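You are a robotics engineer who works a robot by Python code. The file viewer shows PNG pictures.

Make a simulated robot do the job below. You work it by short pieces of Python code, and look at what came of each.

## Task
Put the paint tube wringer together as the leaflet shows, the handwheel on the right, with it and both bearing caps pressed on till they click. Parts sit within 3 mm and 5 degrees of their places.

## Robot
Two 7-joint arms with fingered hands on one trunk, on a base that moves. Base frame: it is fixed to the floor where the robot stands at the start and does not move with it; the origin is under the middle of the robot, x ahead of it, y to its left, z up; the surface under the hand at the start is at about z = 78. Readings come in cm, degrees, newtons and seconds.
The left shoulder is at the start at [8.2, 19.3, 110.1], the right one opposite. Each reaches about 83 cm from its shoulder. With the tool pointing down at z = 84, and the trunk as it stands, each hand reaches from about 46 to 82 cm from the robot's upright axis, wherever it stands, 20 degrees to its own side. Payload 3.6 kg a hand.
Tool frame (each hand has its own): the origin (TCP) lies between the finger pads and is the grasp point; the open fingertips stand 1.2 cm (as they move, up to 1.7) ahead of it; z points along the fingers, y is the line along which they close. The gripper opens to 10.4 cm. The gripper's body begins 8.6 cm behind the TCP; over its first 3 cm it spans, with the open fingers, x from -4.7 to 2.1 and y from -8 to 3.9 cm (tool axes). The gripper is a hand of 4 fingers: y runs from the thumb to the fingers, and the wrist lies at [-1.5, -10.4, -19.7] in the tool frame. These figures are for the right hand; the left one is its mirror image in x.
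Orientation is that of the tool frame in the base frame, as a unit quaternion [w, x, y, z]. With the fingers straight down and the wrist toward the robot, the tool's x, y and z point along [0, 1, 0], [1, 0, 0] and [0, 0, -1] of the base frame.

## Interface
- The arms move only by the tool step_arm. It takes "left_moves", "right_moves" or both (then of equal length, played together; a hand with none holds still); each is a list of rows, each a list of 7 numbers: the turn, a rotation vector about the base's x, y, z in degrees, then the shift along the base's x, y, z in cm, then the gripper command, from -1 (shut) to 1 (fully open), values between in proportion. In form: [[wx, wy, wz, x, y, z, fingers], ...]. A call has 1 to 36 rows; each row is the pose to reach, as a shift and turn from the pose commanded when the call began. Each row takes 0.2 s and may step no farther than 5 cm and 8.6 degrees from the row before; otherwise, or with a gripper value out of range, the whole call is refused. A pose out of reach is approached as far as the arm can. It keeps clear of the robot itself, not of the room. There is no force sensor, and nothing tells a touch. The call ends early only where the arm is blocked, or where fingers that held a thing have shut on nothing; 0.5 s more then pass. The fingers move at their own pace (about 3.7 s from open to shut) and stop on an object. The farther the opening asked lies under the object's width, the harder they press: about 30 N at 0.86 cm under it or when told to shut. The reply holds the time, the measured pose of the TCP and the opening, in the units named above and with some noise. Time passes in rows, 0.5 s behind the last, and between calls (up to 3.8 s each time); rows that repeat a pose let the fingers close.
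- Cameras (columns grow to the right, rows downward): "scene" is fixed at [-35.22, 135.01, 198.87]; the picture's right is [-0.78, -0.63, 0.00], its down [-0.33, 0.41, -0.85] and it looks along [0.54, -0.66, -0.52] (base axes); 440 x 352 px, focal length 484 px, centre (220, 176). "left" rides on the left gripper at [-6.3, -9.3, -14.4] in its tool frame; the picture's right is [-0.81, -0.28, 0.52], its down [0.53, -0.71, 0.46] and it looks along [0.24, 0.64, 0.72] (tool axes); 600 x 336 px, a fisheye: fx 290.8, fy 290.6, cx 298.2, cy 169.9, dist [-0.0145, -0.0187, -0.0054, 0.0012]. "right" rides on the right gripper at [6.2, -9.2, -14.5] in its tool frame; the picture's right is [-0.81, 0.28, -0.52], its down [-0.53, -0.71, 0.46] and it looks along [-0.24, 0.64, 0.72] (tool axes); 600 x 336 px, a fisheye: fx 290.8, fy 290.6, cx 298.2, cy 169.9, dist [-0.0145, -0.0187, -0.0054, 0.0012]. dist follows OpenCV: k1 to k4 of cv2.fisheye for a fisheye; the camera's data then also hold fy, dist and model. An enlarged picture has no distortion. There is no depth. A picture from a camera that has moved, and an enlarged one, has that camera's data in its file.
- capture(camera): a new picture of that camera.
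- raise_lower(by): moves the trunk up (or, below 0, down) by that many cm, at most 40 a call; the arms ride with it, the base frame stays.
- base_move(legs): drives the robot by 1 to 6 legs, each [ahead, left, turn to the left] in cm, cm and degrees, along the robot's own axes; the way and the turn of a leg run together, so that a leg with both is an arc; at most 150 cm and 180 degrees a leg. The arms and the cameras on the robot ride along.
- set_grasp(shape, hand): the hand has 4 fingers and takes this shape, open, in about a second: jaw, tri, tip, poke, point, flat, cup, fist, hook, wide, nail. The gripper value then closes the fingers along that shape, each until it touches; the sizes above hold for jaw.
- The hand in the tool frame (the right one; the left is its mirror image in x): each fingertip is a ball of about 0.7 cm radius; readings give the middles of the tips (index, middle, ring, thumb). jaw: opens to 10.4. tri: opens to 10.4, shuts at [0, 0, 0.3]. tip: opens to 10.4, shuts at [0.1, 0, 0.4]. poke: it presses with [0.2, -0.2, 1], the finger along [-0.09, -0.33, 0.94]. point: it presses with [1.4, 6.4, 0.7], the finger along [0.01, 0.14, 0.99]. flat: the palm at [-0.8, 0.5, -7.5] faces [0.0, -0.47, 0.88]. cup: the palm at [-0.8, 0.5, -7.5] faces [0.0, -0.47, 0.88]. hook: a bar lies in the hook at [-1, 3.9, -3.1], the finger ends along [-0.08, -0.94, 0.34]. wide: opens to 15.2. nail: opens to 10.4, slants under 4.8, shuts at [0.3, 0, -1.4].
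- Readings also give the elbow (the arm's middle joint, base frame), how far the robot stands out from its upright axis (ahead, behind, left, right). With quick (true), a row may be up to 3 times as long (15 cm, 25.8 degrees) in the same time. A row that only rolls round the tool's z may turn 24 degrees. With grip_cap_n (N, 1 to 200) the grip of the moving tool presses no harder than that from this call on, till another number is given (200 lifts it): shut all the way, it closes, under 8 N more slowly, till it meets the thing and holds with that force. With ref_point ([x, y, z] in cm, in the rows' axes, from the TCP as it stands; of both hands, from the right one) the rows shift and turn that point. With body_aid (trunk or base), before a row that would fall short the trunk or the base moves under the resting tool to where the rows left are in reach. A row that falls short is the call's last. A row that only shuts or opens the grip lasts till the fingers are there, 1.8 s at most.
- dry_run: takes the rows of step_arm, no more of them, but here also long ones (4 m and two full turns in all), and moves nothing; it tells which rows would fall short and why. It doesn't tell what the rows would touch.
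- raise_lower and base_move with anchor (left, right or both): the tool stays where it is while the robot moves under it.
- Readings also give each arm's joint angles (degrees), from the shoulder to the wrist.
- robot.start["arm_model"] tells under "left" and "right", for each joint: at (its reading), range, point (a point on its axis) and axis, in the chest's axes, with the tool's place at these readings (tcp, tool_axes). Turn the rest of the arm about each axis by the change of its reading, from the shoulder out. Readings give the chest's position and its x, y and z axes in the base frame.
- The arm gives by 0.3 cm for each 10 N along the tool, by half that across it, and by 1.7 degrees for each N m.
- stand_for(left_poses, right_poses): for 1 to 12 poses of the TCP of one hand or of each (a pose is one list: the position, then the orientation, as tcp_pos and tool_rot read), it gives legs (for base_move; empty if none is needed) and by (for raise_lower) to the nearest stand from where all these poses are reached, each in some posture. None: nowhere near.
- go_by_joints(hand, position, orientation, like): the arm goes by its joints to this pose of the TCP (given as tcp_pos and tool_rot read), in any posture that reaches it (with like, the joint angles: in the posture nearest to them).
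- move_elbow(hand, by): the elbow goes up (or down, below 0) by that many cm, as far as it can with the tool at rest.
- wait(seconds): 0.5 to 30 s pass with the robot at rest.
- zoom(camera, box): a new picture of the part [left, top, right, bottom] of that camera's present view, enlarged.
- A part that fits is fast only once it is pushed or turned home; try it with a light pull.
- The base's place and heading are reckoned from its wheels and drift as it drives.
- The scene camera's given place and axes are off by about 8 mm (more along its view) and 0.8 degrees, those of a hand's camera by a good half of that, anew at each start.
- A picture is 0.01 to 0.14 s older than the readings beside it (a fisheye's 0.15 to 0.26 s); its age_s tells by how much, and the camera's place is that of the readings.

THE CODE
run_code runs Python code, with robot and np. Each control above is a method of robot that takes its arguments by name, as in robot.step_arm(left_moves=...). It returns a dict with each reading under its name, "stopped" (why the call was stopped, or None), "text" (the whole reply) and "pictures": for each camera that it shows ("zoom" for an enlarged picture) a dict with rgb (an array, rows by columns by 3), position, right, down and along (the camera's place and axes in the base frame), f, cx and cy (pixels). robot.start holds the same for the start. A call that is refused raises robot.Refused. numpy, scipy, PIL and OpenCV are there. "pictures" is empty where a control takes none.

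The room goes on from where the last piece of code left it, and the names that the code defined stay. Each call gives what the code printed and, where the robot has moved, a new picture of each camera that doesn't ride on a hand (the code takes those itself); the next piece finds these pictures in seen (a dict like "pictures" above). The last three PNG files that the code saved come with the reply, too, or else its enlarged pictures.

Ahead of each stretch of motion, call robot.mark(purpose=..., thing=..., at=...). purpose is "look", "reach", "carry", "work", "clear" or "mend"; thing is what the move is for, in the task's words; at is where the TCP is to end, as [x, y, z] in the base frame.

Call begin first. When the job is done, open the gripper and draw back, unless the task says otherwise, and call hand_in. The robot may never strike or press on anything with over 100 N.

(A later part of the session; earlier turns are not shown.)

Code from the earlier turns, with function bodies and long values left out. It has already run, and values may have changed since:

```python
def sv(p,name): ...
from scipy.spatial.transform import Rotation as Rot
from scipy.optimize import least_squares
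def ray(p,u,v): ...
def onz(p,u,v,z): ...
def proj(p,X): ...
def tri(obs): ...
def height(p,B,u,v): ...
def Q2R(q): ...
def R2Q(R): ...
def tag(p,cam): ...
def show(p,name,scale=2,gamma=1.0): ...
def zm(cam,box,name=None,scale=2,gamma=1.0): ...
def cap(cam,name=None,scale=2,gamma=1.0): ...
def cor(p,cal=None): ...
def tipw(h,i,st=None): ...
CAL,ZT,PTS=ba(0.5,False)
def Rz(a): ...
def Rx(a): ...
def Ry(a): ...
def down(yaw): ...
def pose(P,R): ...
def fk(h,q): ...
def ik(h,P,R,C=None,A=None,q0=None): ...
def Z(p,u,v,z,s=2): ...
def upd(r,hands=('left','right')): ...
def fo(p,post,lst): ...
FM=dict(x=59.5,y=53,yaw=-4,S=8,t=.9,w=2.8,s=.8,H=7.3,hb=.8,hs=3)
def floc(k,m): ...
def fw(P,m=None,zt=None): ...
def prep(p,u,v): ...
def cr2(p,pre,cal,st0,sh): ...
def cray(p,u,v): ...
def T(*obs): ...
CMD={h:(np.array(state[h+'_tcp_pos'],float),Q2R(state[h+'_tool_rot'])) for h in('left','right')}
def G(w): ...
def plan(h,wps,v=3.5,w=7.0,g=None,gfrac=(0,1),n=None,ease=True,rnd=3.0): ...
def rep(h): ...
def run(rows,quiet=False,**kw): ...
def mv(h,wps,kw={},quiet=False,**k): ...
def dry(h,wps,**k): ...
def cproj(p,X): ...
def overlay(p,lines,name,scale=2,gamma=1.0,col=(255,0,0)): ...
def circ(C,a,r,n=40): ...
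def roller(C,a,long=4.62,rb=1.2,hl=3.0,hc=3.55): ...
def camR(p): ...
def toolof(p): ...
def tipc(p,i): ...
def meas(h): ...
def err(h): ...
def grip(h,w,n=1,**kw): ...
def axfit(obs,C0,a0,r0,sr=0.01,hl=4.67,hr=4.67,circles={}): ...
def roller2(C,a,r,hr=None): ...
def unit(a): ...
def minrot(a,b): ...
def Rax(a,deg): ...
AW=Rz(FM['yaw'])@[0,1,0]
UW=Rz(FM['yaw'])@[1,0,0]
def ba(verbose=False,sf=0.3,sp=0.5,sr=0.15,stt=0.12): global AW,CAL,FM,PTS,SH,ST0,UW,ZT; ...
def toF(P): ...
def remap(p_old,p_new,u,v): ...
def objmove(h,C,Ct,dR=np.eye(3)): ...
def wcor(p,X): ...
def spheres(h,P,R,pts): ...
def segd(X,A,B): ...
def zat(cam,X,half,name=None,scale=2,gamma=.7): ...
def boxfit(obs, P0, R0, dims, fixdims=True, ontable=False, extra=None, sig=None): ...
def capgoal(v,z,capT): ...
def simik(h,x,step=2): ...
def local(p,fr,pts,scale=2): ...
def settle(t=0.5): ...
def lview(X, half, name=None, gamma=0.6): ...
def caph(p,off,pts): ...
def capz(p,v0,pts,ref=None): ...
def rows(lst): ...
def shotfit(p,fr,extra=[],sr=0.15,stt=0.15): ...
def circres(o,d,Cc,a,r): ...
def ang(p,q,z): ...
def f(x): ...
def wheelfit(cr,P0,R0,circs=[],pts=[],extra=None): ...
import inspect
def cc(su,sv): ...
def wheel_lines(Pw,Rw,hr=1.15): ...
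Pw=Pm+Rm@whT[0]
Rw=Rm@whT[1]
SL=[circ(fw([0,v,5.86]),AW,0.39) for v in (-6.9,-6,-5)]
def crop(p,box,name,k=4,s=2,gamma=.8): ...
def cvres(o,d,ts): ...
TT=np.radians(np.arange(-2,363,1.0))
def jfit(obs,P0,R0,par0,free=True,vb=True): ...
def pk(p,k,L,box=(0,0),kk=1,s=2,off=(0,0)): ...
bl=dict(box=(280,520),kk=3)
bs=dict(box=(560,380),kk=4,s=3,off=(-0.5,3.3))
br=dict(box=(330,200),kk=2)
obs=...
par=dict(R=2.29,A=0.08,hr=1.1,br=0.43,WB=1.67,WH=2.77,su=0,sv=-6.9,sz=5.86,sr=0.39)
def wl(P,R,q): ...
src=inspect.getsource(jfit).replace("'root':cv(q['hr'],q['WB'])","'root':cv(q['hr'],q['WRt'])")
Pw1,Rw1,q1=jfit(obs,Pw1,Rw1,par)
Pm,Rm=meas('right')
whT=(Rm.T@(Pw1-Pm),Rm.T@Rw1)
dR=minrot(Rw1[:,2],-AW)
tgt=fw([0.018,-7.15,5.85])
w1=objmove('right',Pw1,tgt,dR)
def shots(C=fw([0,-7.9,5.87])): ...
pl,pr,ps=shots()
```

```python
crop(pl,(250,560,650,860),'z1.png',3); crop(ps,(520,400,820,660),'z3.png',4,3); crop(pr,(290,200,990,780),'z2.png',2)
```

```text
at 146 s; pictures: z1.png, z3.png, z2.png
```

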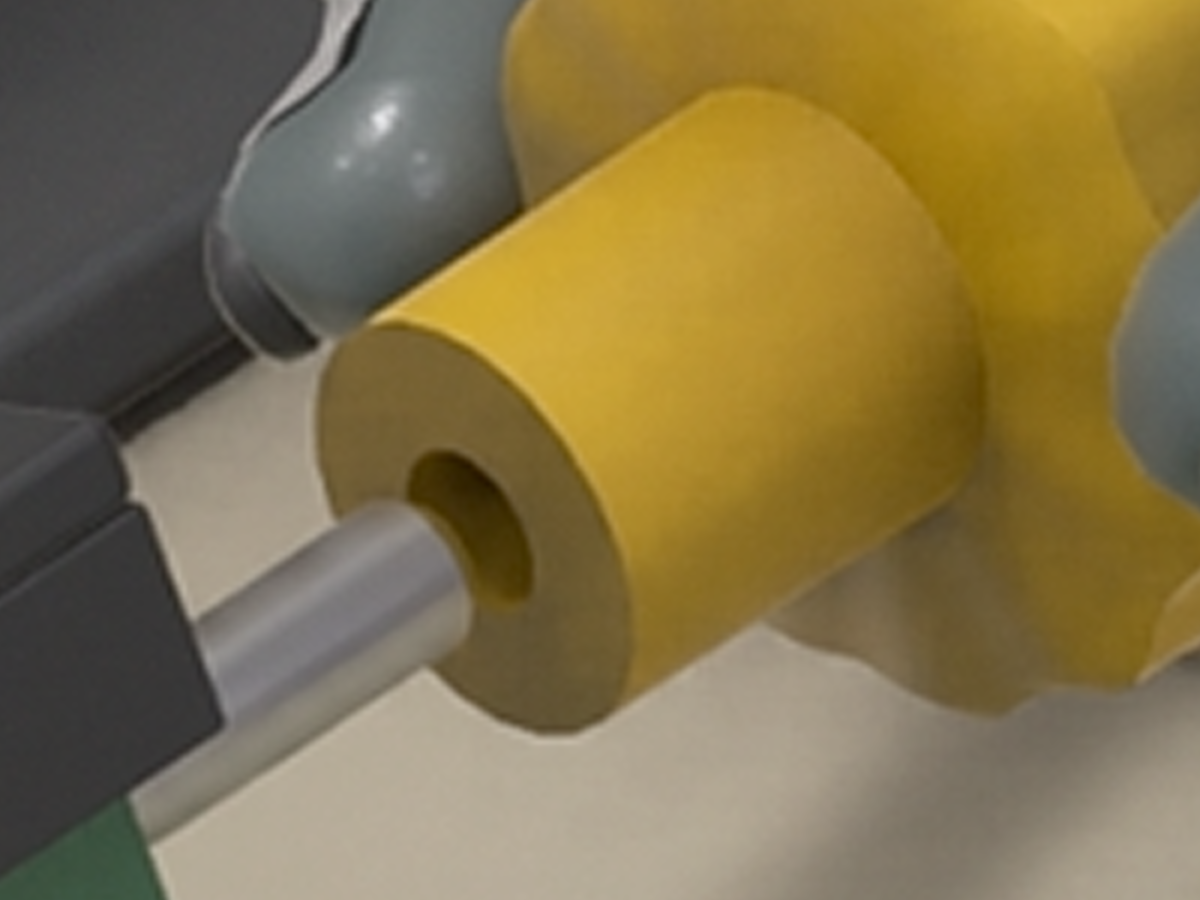

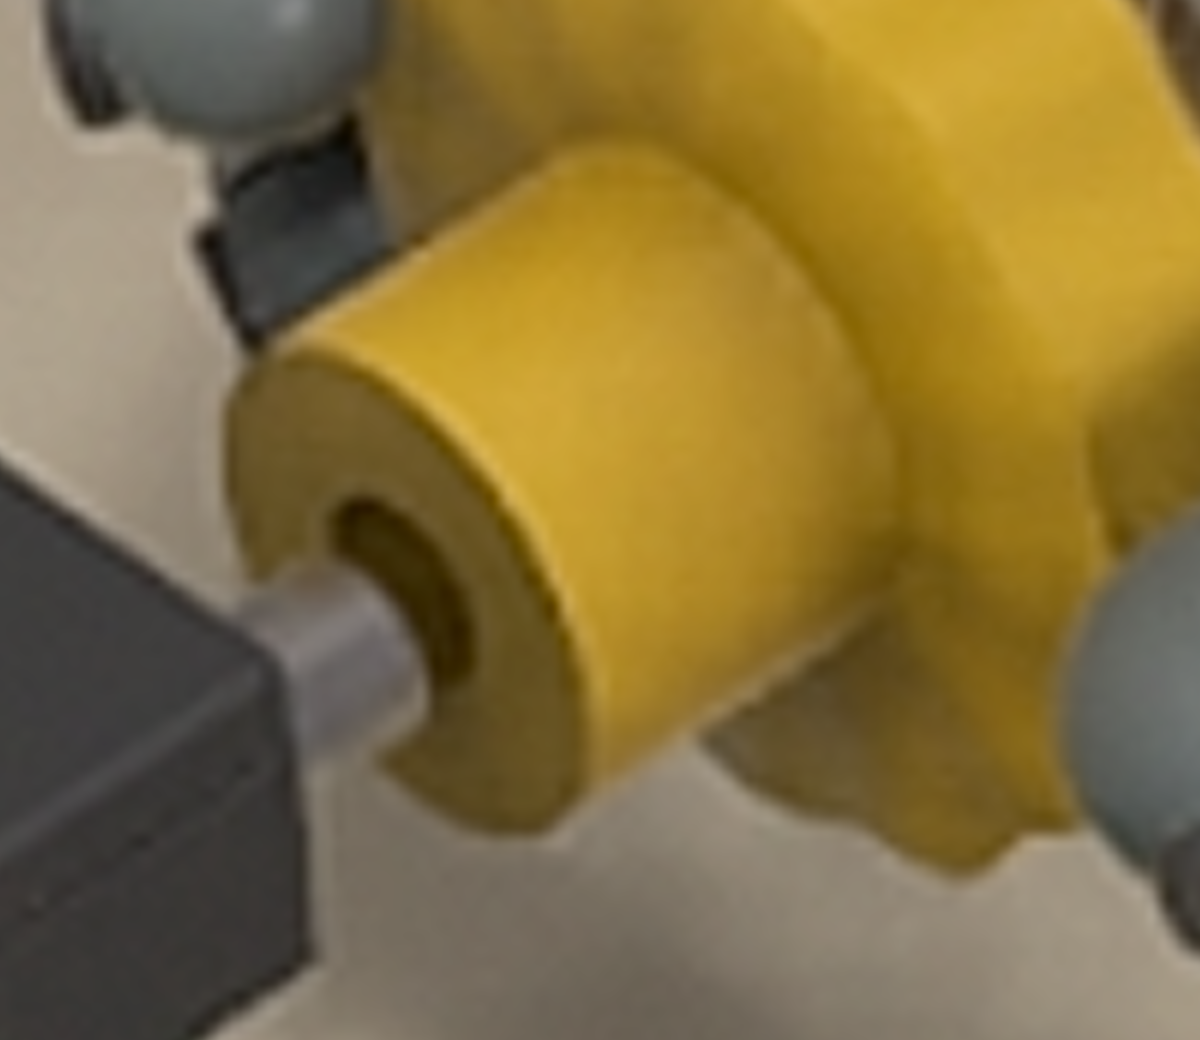

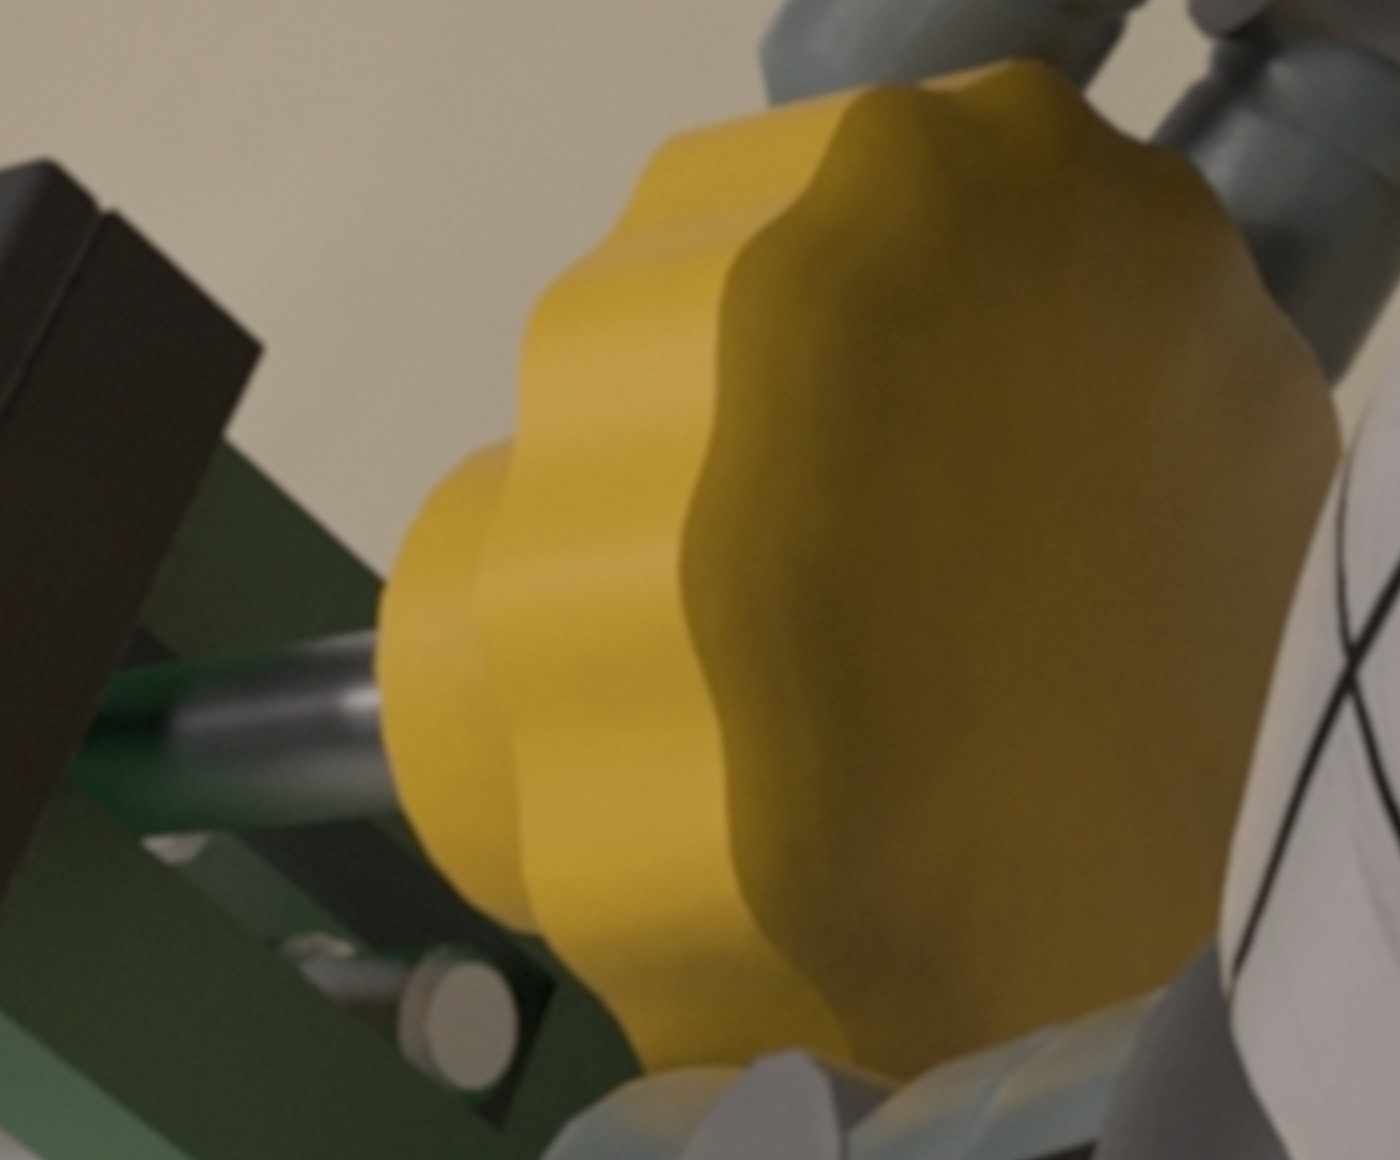

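```python
LL=[(cc(-1,1),215,877),(cc(-1,-1),325,802),(cc(1,1),78,847),(fw([-1.5,-4.7,.71]),417,1160),(fw([-1.5,-3.7,.71]),354,1197),(PTS['screwR'],521,1045)]
shotfit(pl,[],LL)
shotfit(pr,[],[(cc(-1,1),150,719),(cc(-1,-1),263,708),(cc(1,-1),422,374),(fw([-1.5,-3.7,.71]),582,981),(fw([-1.5,3.7,.71]),153,968),(fw([0.427,-4.7,3.1]),568,692),(fw([-0.427,-4.7,3.1]),540,765)])
bl=dict(box=(250,560),kk=3); bs=dict(box=(520,400),kk=4,s=3,off=(-0.5,3.3)); br=dict(box=(290,200),kk=2); bro=dict(box=(292.3,200),kk=2)
obs=pk(pl,'face',[(316,420),(330,357),(400,322),(470,345),(550,425),(610,535),(634,640),(620,708),(555,736),(470,707),(325,490)],**bl)+pk(pl,'bore',[(408,490),(445,451),(500,488),(534,570),(505,611)],**bl)+pk(pl,'root',[(745,86),(830,115),(915,195),(970,300),(986,390),(970,465)],**bl)+pk(pl,'hub',[(450,265),(660,125),(690,664),(890,538)],**bl)+pk(pl,'sh',[(220,606),(330,532),(180,826),(420,670)],**bl)
obs+=pk(ps,'face',[(224,450),(245,375),(310,348),(410,392),(510,510),(570,630),(589,740),(570,812),(510,836),(420,800),(240,555)],**bs)+pk(ps,'bore',[(331,535),(370,498),(435,545),(475,640),(450,687)],**bs)+pk(ps,'hub',[(380,272),(530,178),(640,768),(820,645)],**bs)+pk(ps,'root',[(640,145),(750,205),(850,335),(900,480)],**bs)+pk(ps,'sh',[(260,598),(300,568),(330,750),(400,710)],**bs)
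obs+=pk(pr,'face',[(500,440),(430,487),(388,570),(373,670),(388,780),(440,875),(520,930)],**bro)+pk(pr,'sh',[(170,665),(360,632),(180,832),(380,814)],**br)+pk(pr,'out',[(1020,61),(1075,95),(1130,143),(1185,165),(1230,230),(1270,305),(1310,360),(1333,440),(940,92),(880,86),(845,105),(810,180),(760,228),(725,275),(713,370),(700,460),(676,560),(690,640),(715,730),(725,840),(750,920),(810,990),(845,1050)],**bro)+pk(pr,'in',[(670,138),(640,175),(605,240),(545,288),(520,345),(513,420),(545,940),(600,1000),(635,1060)],**bro)
Pm,Rm=meas('right')
Pw2,Rw2,q2=jfit(obs,Pm+Rm@whT[0],Rm@whT[1],q1,free=False); print(toF(Pm+Rm@whT[0]))
```

```text
left shot [-0.03  0.14 -0.21  0.13  0.06 -0.16] cost 18.3
right shot [ 0.16  0.06  0.1  -0.02 -0.02 -0.  ] cost 4.7
cost 18.7 101 face F [0.124, -7.167, 5.821] axisF deg [-0.07 -0.16] sd [0.026, 0.027, 0.023] [0.19 0.3  0.18] off [-0.02  0.01 -0.01  0.01  0.02 -0.01] {'R': 2.274, 'A': 0.067, 'hr': 1.091, 'br': 0.425, 'WB': 1.797, 'WH': 2.861, 'su': 0.024, 'sv': -6.901, 'sz': 5.846, 'sr': 0.386, 'WRt': 1.642}
[ 0.03 -7.35  5.74]
at 146 s; pictures: none, as the robot has not moved
```

```python
lat=-0.09*UW+np.array([0,0,0.02])
x=np.array([[0,0,0,*(lat+AW*s),-1] for s in (0.05,0.18,0.35,0.6,0.9,1.15)])
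run({'right':x},True); settle(); rep('right')
pl,pr,ps=shots(); show(pl,'z1.png',2,.7); show(pr,'z2.png',2,.7); show(ps,'z3.png',3,.7)
```

```text
right tcp [60.26 46.88 83.9 ] dP [ 0.02 -0.12 -0.01] dR [ 0.21 -0.21  0.07] w 3.67 q [76.6, 27.7, -75.2, 107.6, -13.1, -43.7, 144.4] elbow [45.87, -0.21, 89.86] t 148.0 chest [16.35, 24.19, 111.08]
  tips [[1.07, 2.31, 0.46], [-0.83, 2.28, 0.34], [-2.57, -0.39, -6.65], [-0.02, -2.97, 0.32]]
at 148 s; pictures: scene, z1.png, z2.png, z3.png
```

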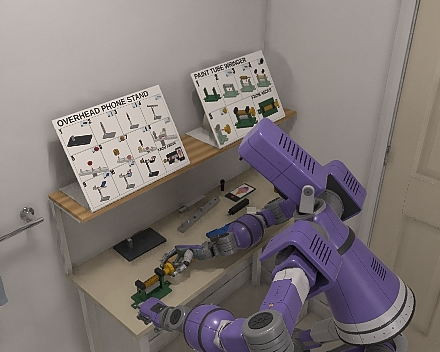

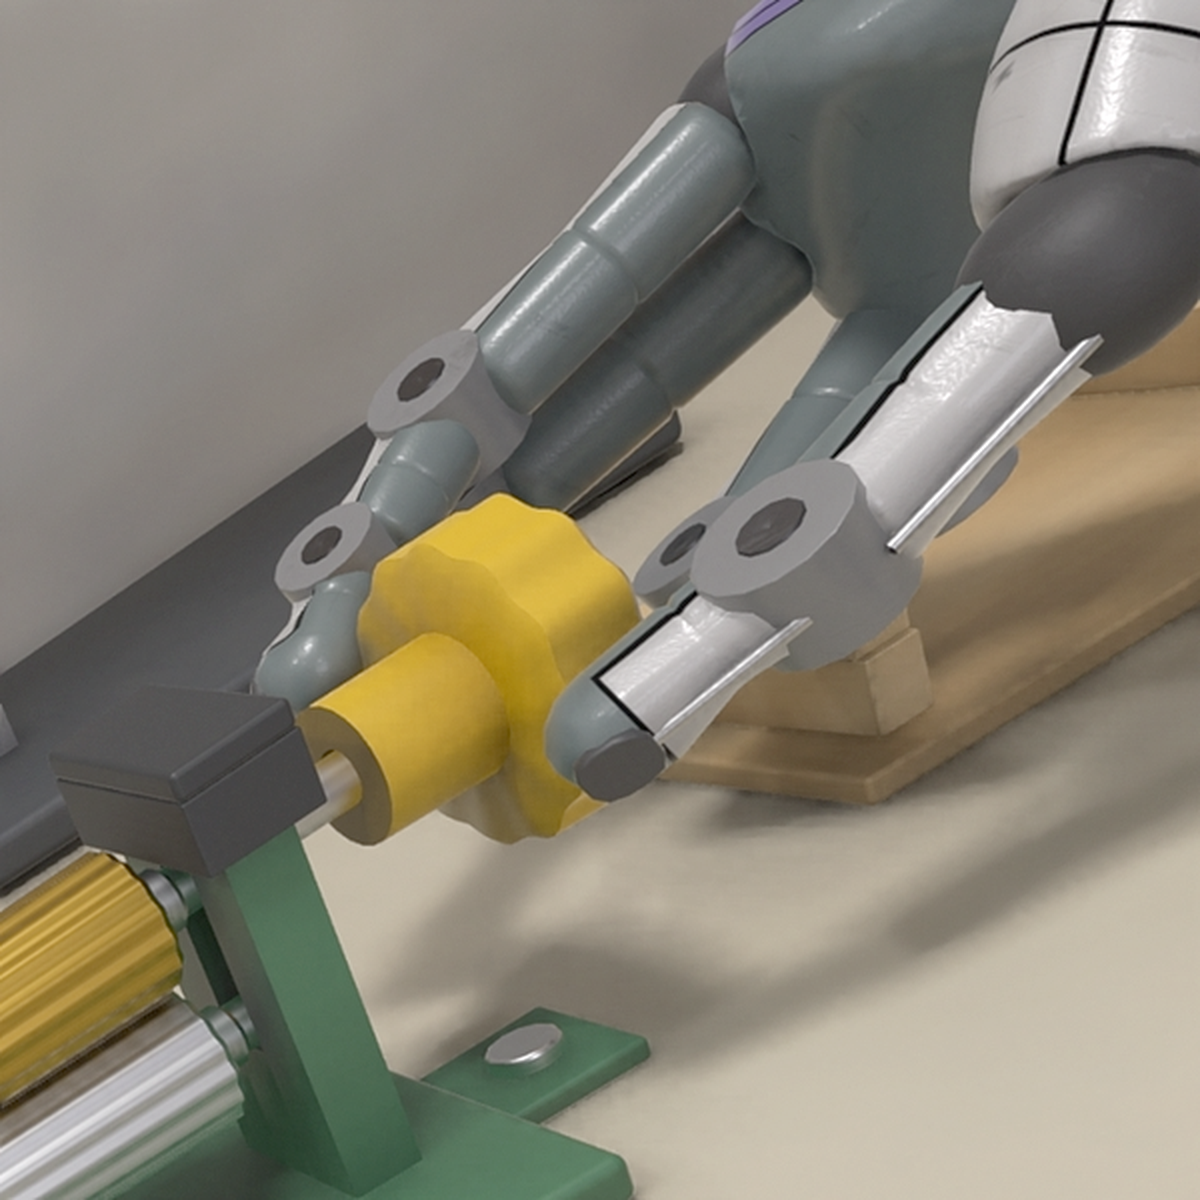

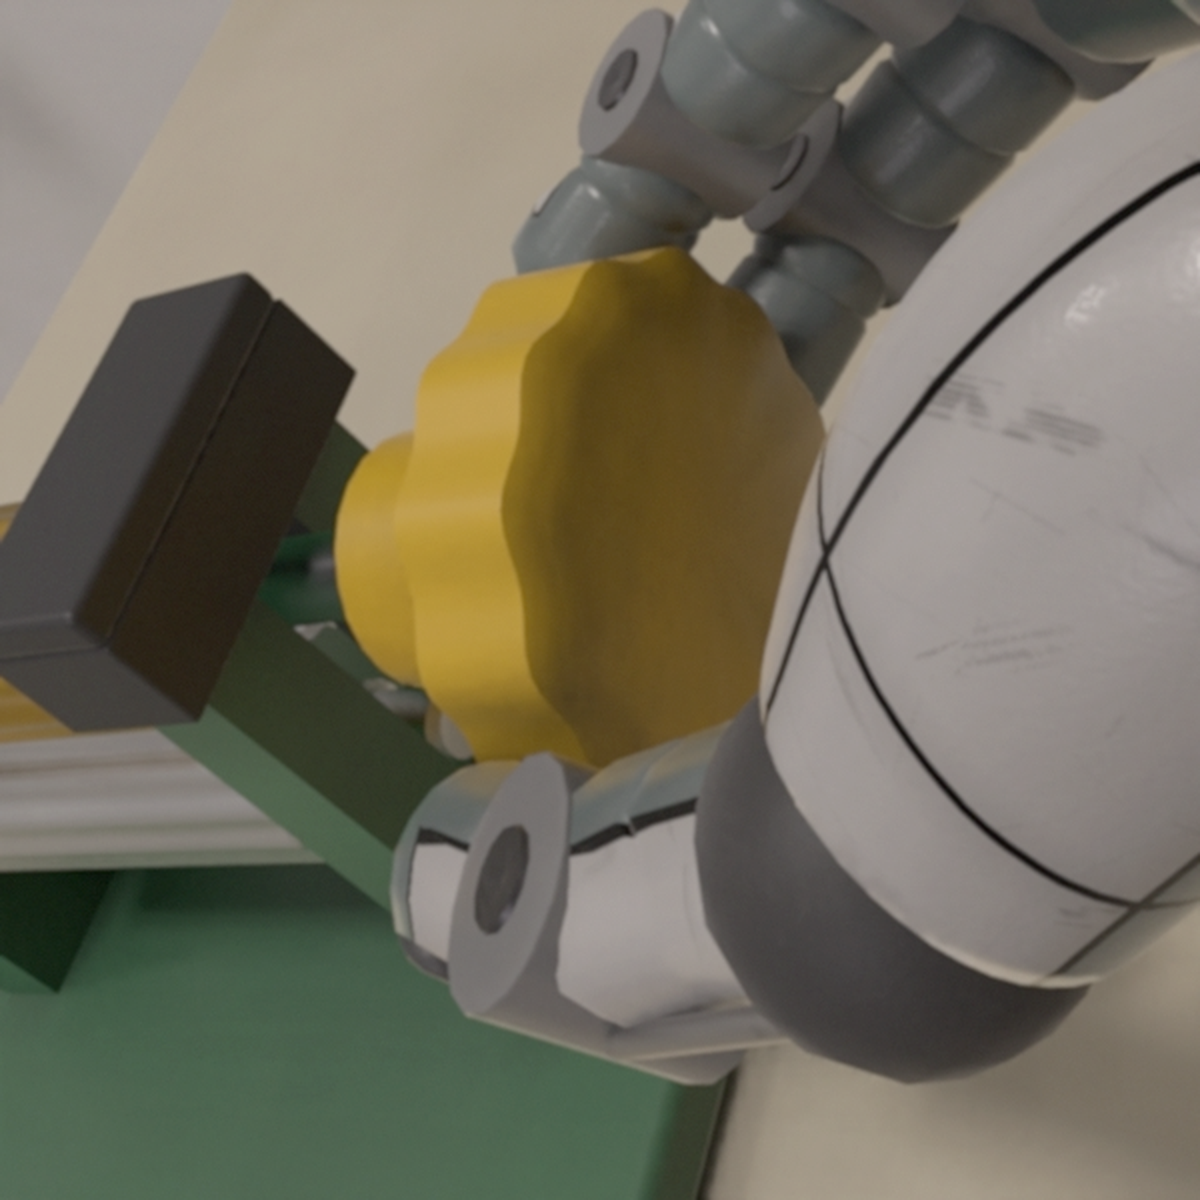

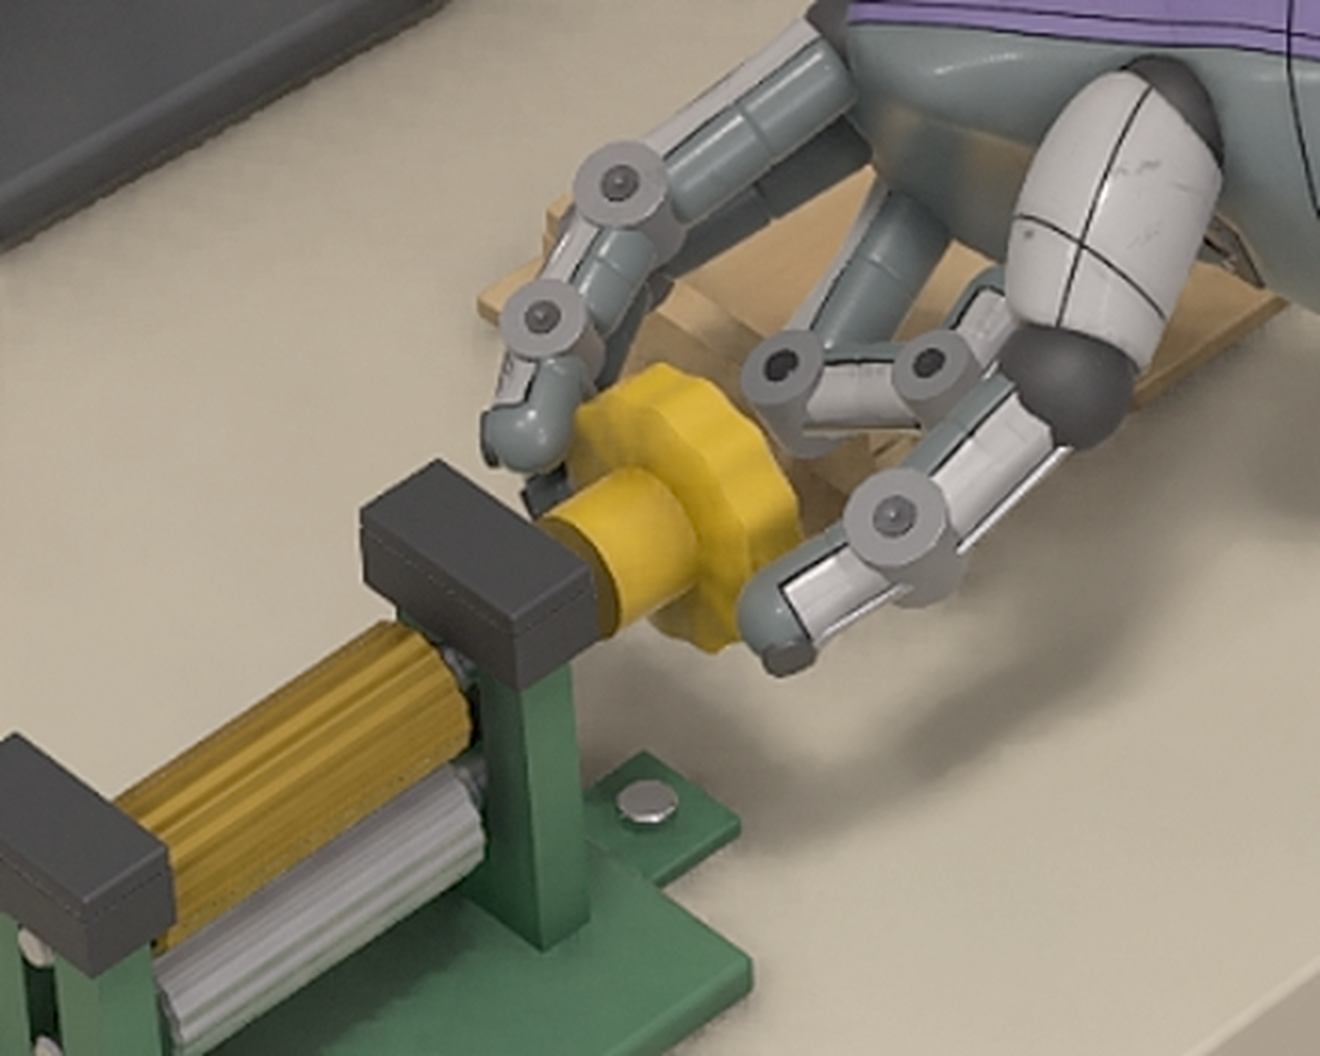

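```python
def vof(p,L,r,s=2,off=(0,0)):
    out=[]
    for u,v in L:
        o,d=cray(p,(u+off[0])/s,(v+off[1])/s); oF=toF(o)-[0.02,0,5.85]; dF=Rz(FM['yaw']).T@d
        a=dF[0]**2+dF[2]**2; b=2*(oF[0]*dF[0]+oF[2]*dF[2]); c=oF[0]**2+oF[2]**2-r*r; t=(-b-np.sqrt(max(b*b-4*a*c,0)))/2/a; out.append(oF[1]+t*dF[1])
    return np.array(out)
shotfit(pl,[],[(X,u+1,v) for X,u,v in LL]); print(vof(pl,[(390,805),(375,760),(345,718)],1.09))
x=np.array([[0,0,0,*(AW*s),-1] for s in (0.2,0.45,0.65,0.8)])
run({'right':x},True); settle(); rep('right')
pl,pr,ps=shots(); show(pl,'z1.png',2,.7); show(pr,'z2.png',2,.7); show(ps,'z3.png',3,.7)
```

```text
left shot [-0.03  0.14 -0.21  0.12  0.07 -0.16] cost 18.2
[-6.11 -6.16 -6.24]
right tcp [60.39 47.61 83.88] dP [ 0.1  -0.19 -0.03] dR [ 0.21 -0.21  0.07] w 3.67 q [76.8, 26.4, -75.1, 106.5, -12.9, -43.9, 143.9] elbow [45.86, 0.19, 89.75] t 149.5 chest [16.34, 24.18, 111.08]
  tips [[1.07, 2.31, 0.46], [-0.83, 2.28, 0.34], [-2.57, -0.39, -6.65], [-0.02, -2.97, 0.32]]
at 150 s; pictures: scene, z1.png, z2.png, z3.png
```

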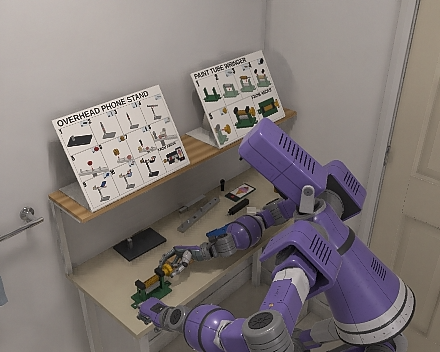

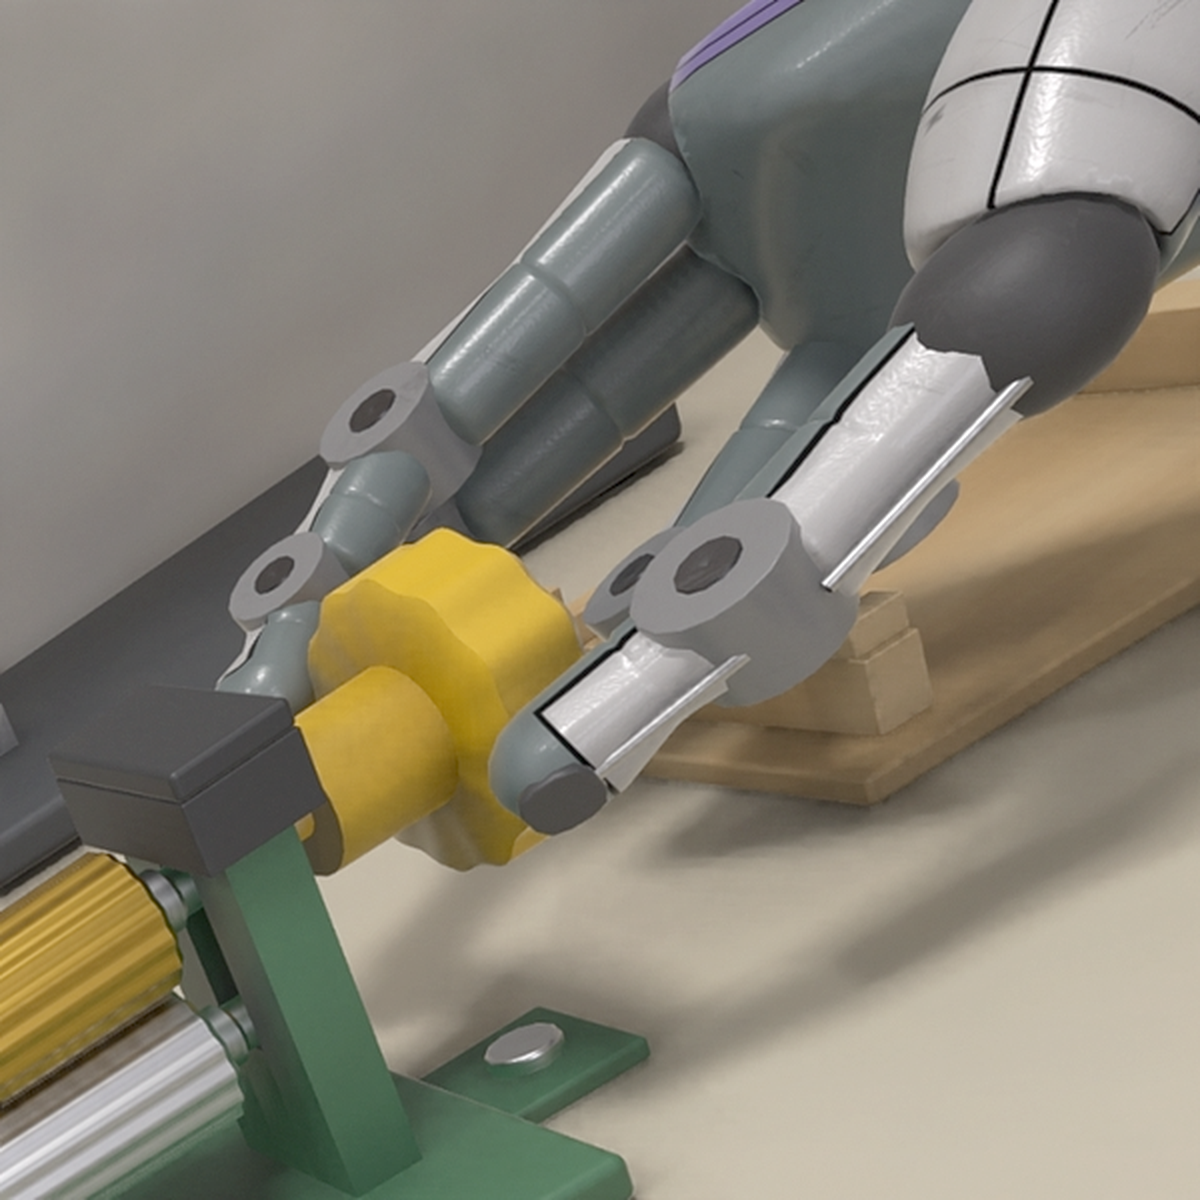

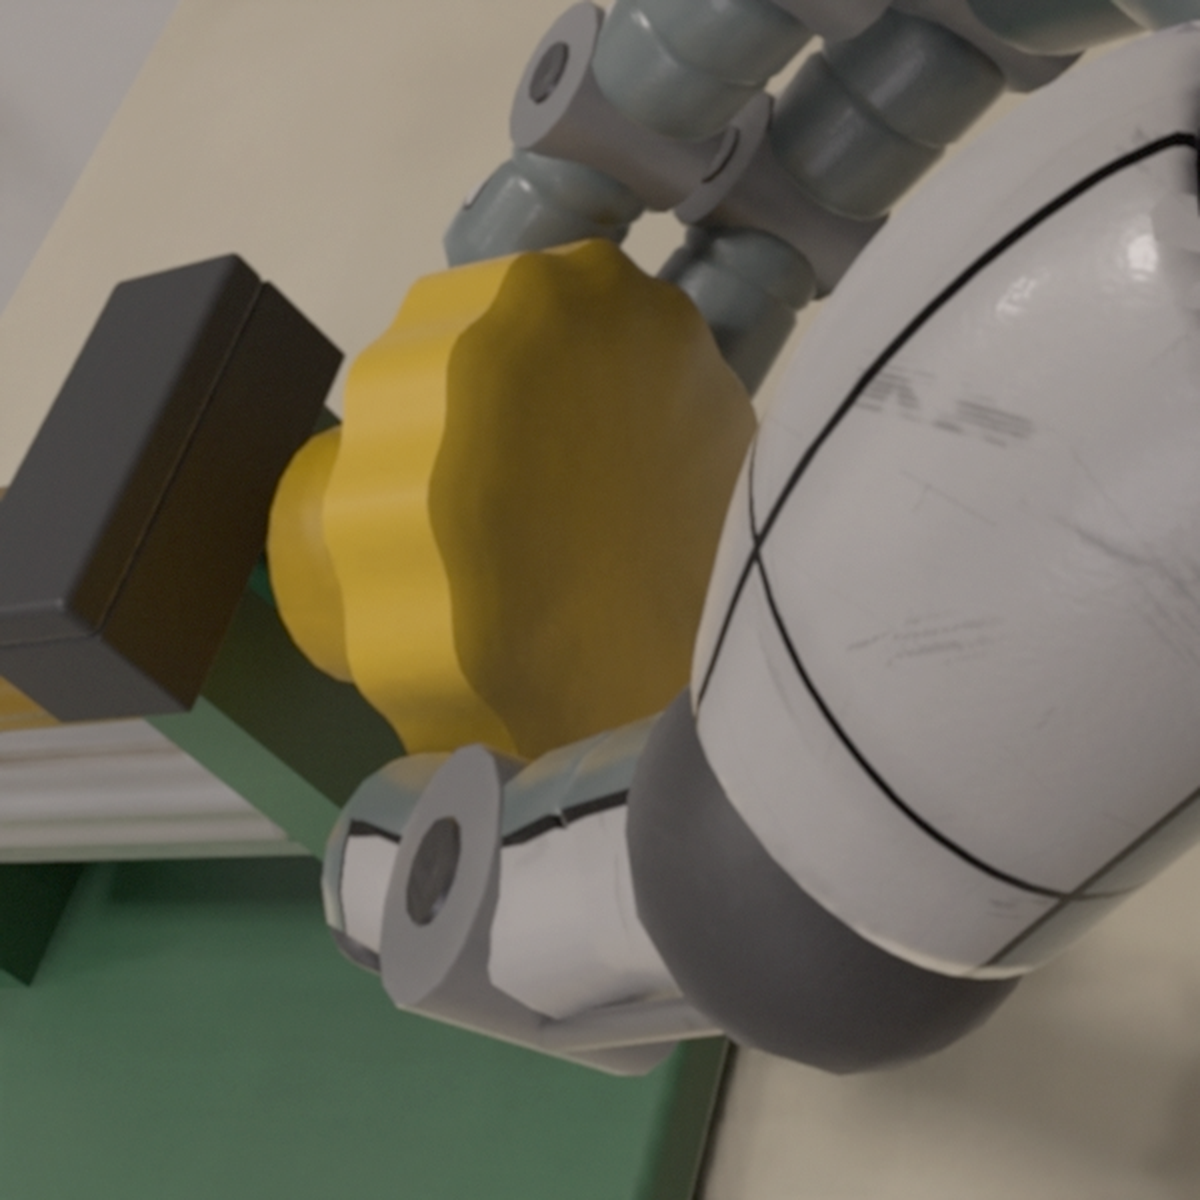

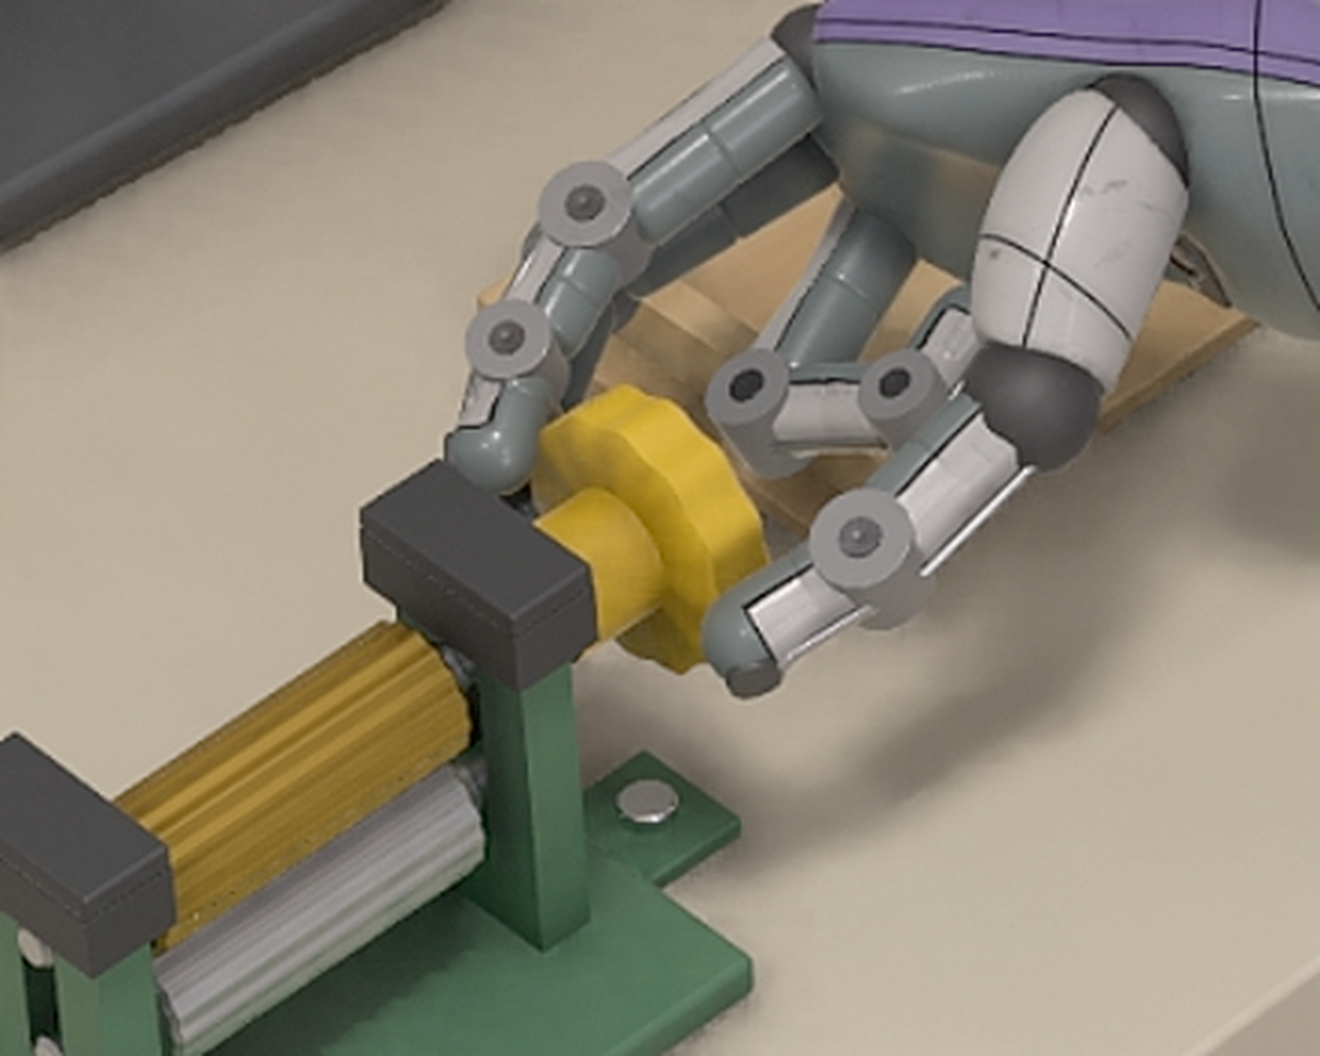

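```python
shotfit(pl,[],[(X,u+1,v-1) for X,u,v in LL]); print('face v',vof(pl,[(342,838),(335,810)],1.09),'root v',vof(pl,[(457,770),(445,722),(415,683)],1.09))
plA,prA,psA=pl,pr,ps
PW0=CMD['right']
for i in (0,1,3): print(i,toF(tipw('right',i)))
P,R=CMD['right']; Pm,Rm=meas('right')
tipS=Pm+Rm@np.array([0.7,0.7,0.4]); d=fw([0.35,-9.35,5.95])-tipS; print(d)
robot.mark(purpose='work',thing='handwheel',at=[float(v) for v in (P+d+AW*0.6).round(1)])
back=AW*(d@AW)
x=rows([((0,0,0),5.4),(back*0.15,5.4),(back*0.5,5.4),(back*0.85,5.4),(back,5.4),(back+(d-back)*0.4,4.9),(d,4.3),(d,0)])
run({'right':x},True,grip_cap_n=8); settle(); rep('right')
for i in (0,1,3): print(i,toF(tipw('right',i)))
pl,pr,ps=shots(); show(pl,'z1.png',2,.7); show(pr,'z2.png',2,.7); show(ps,'z3.png',3,.7)
```

```text
left shot [-0.03  0.15 -0.21  0.1   0.08 -0.17] cost 18.6
face v [-5.41 -5.44] root v [-7.05 -7.09 -7.11]
0 [ 2.66 -6.82  6.75]
1 [ 2.64 -7.61  5.01]
3 [-2.61 -7.41  5.76]
[-0.85 -2.34 -0.51]
right tcp [59.52 45.32 83.36] dP [ 0.08 -0.14 -0.03] dR [ 0.21 -0.02 -0.2 ] w 0.61 q [74.8, 30.5, -75.2, 110.5, -14.9, -43.9, 145.4] elbow [45.3, -2.07, 89.7] t 158.1 chest [16.17, 24.05, 111.29]
  tips [[0.9, 2.28, 0.44], [-0.87, 0.29, 0.43], [-2.54, -0.57, -6.11], [0.03, -0.48, 0.16]]
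0 [ 1.9  -9.25  6.07]
1 [-0.08 -9.9   4.42]
3 [-0.85 -9.84  5.36]
at 162 s; pictures: scene, z1.png, z2.png, z3.png
```

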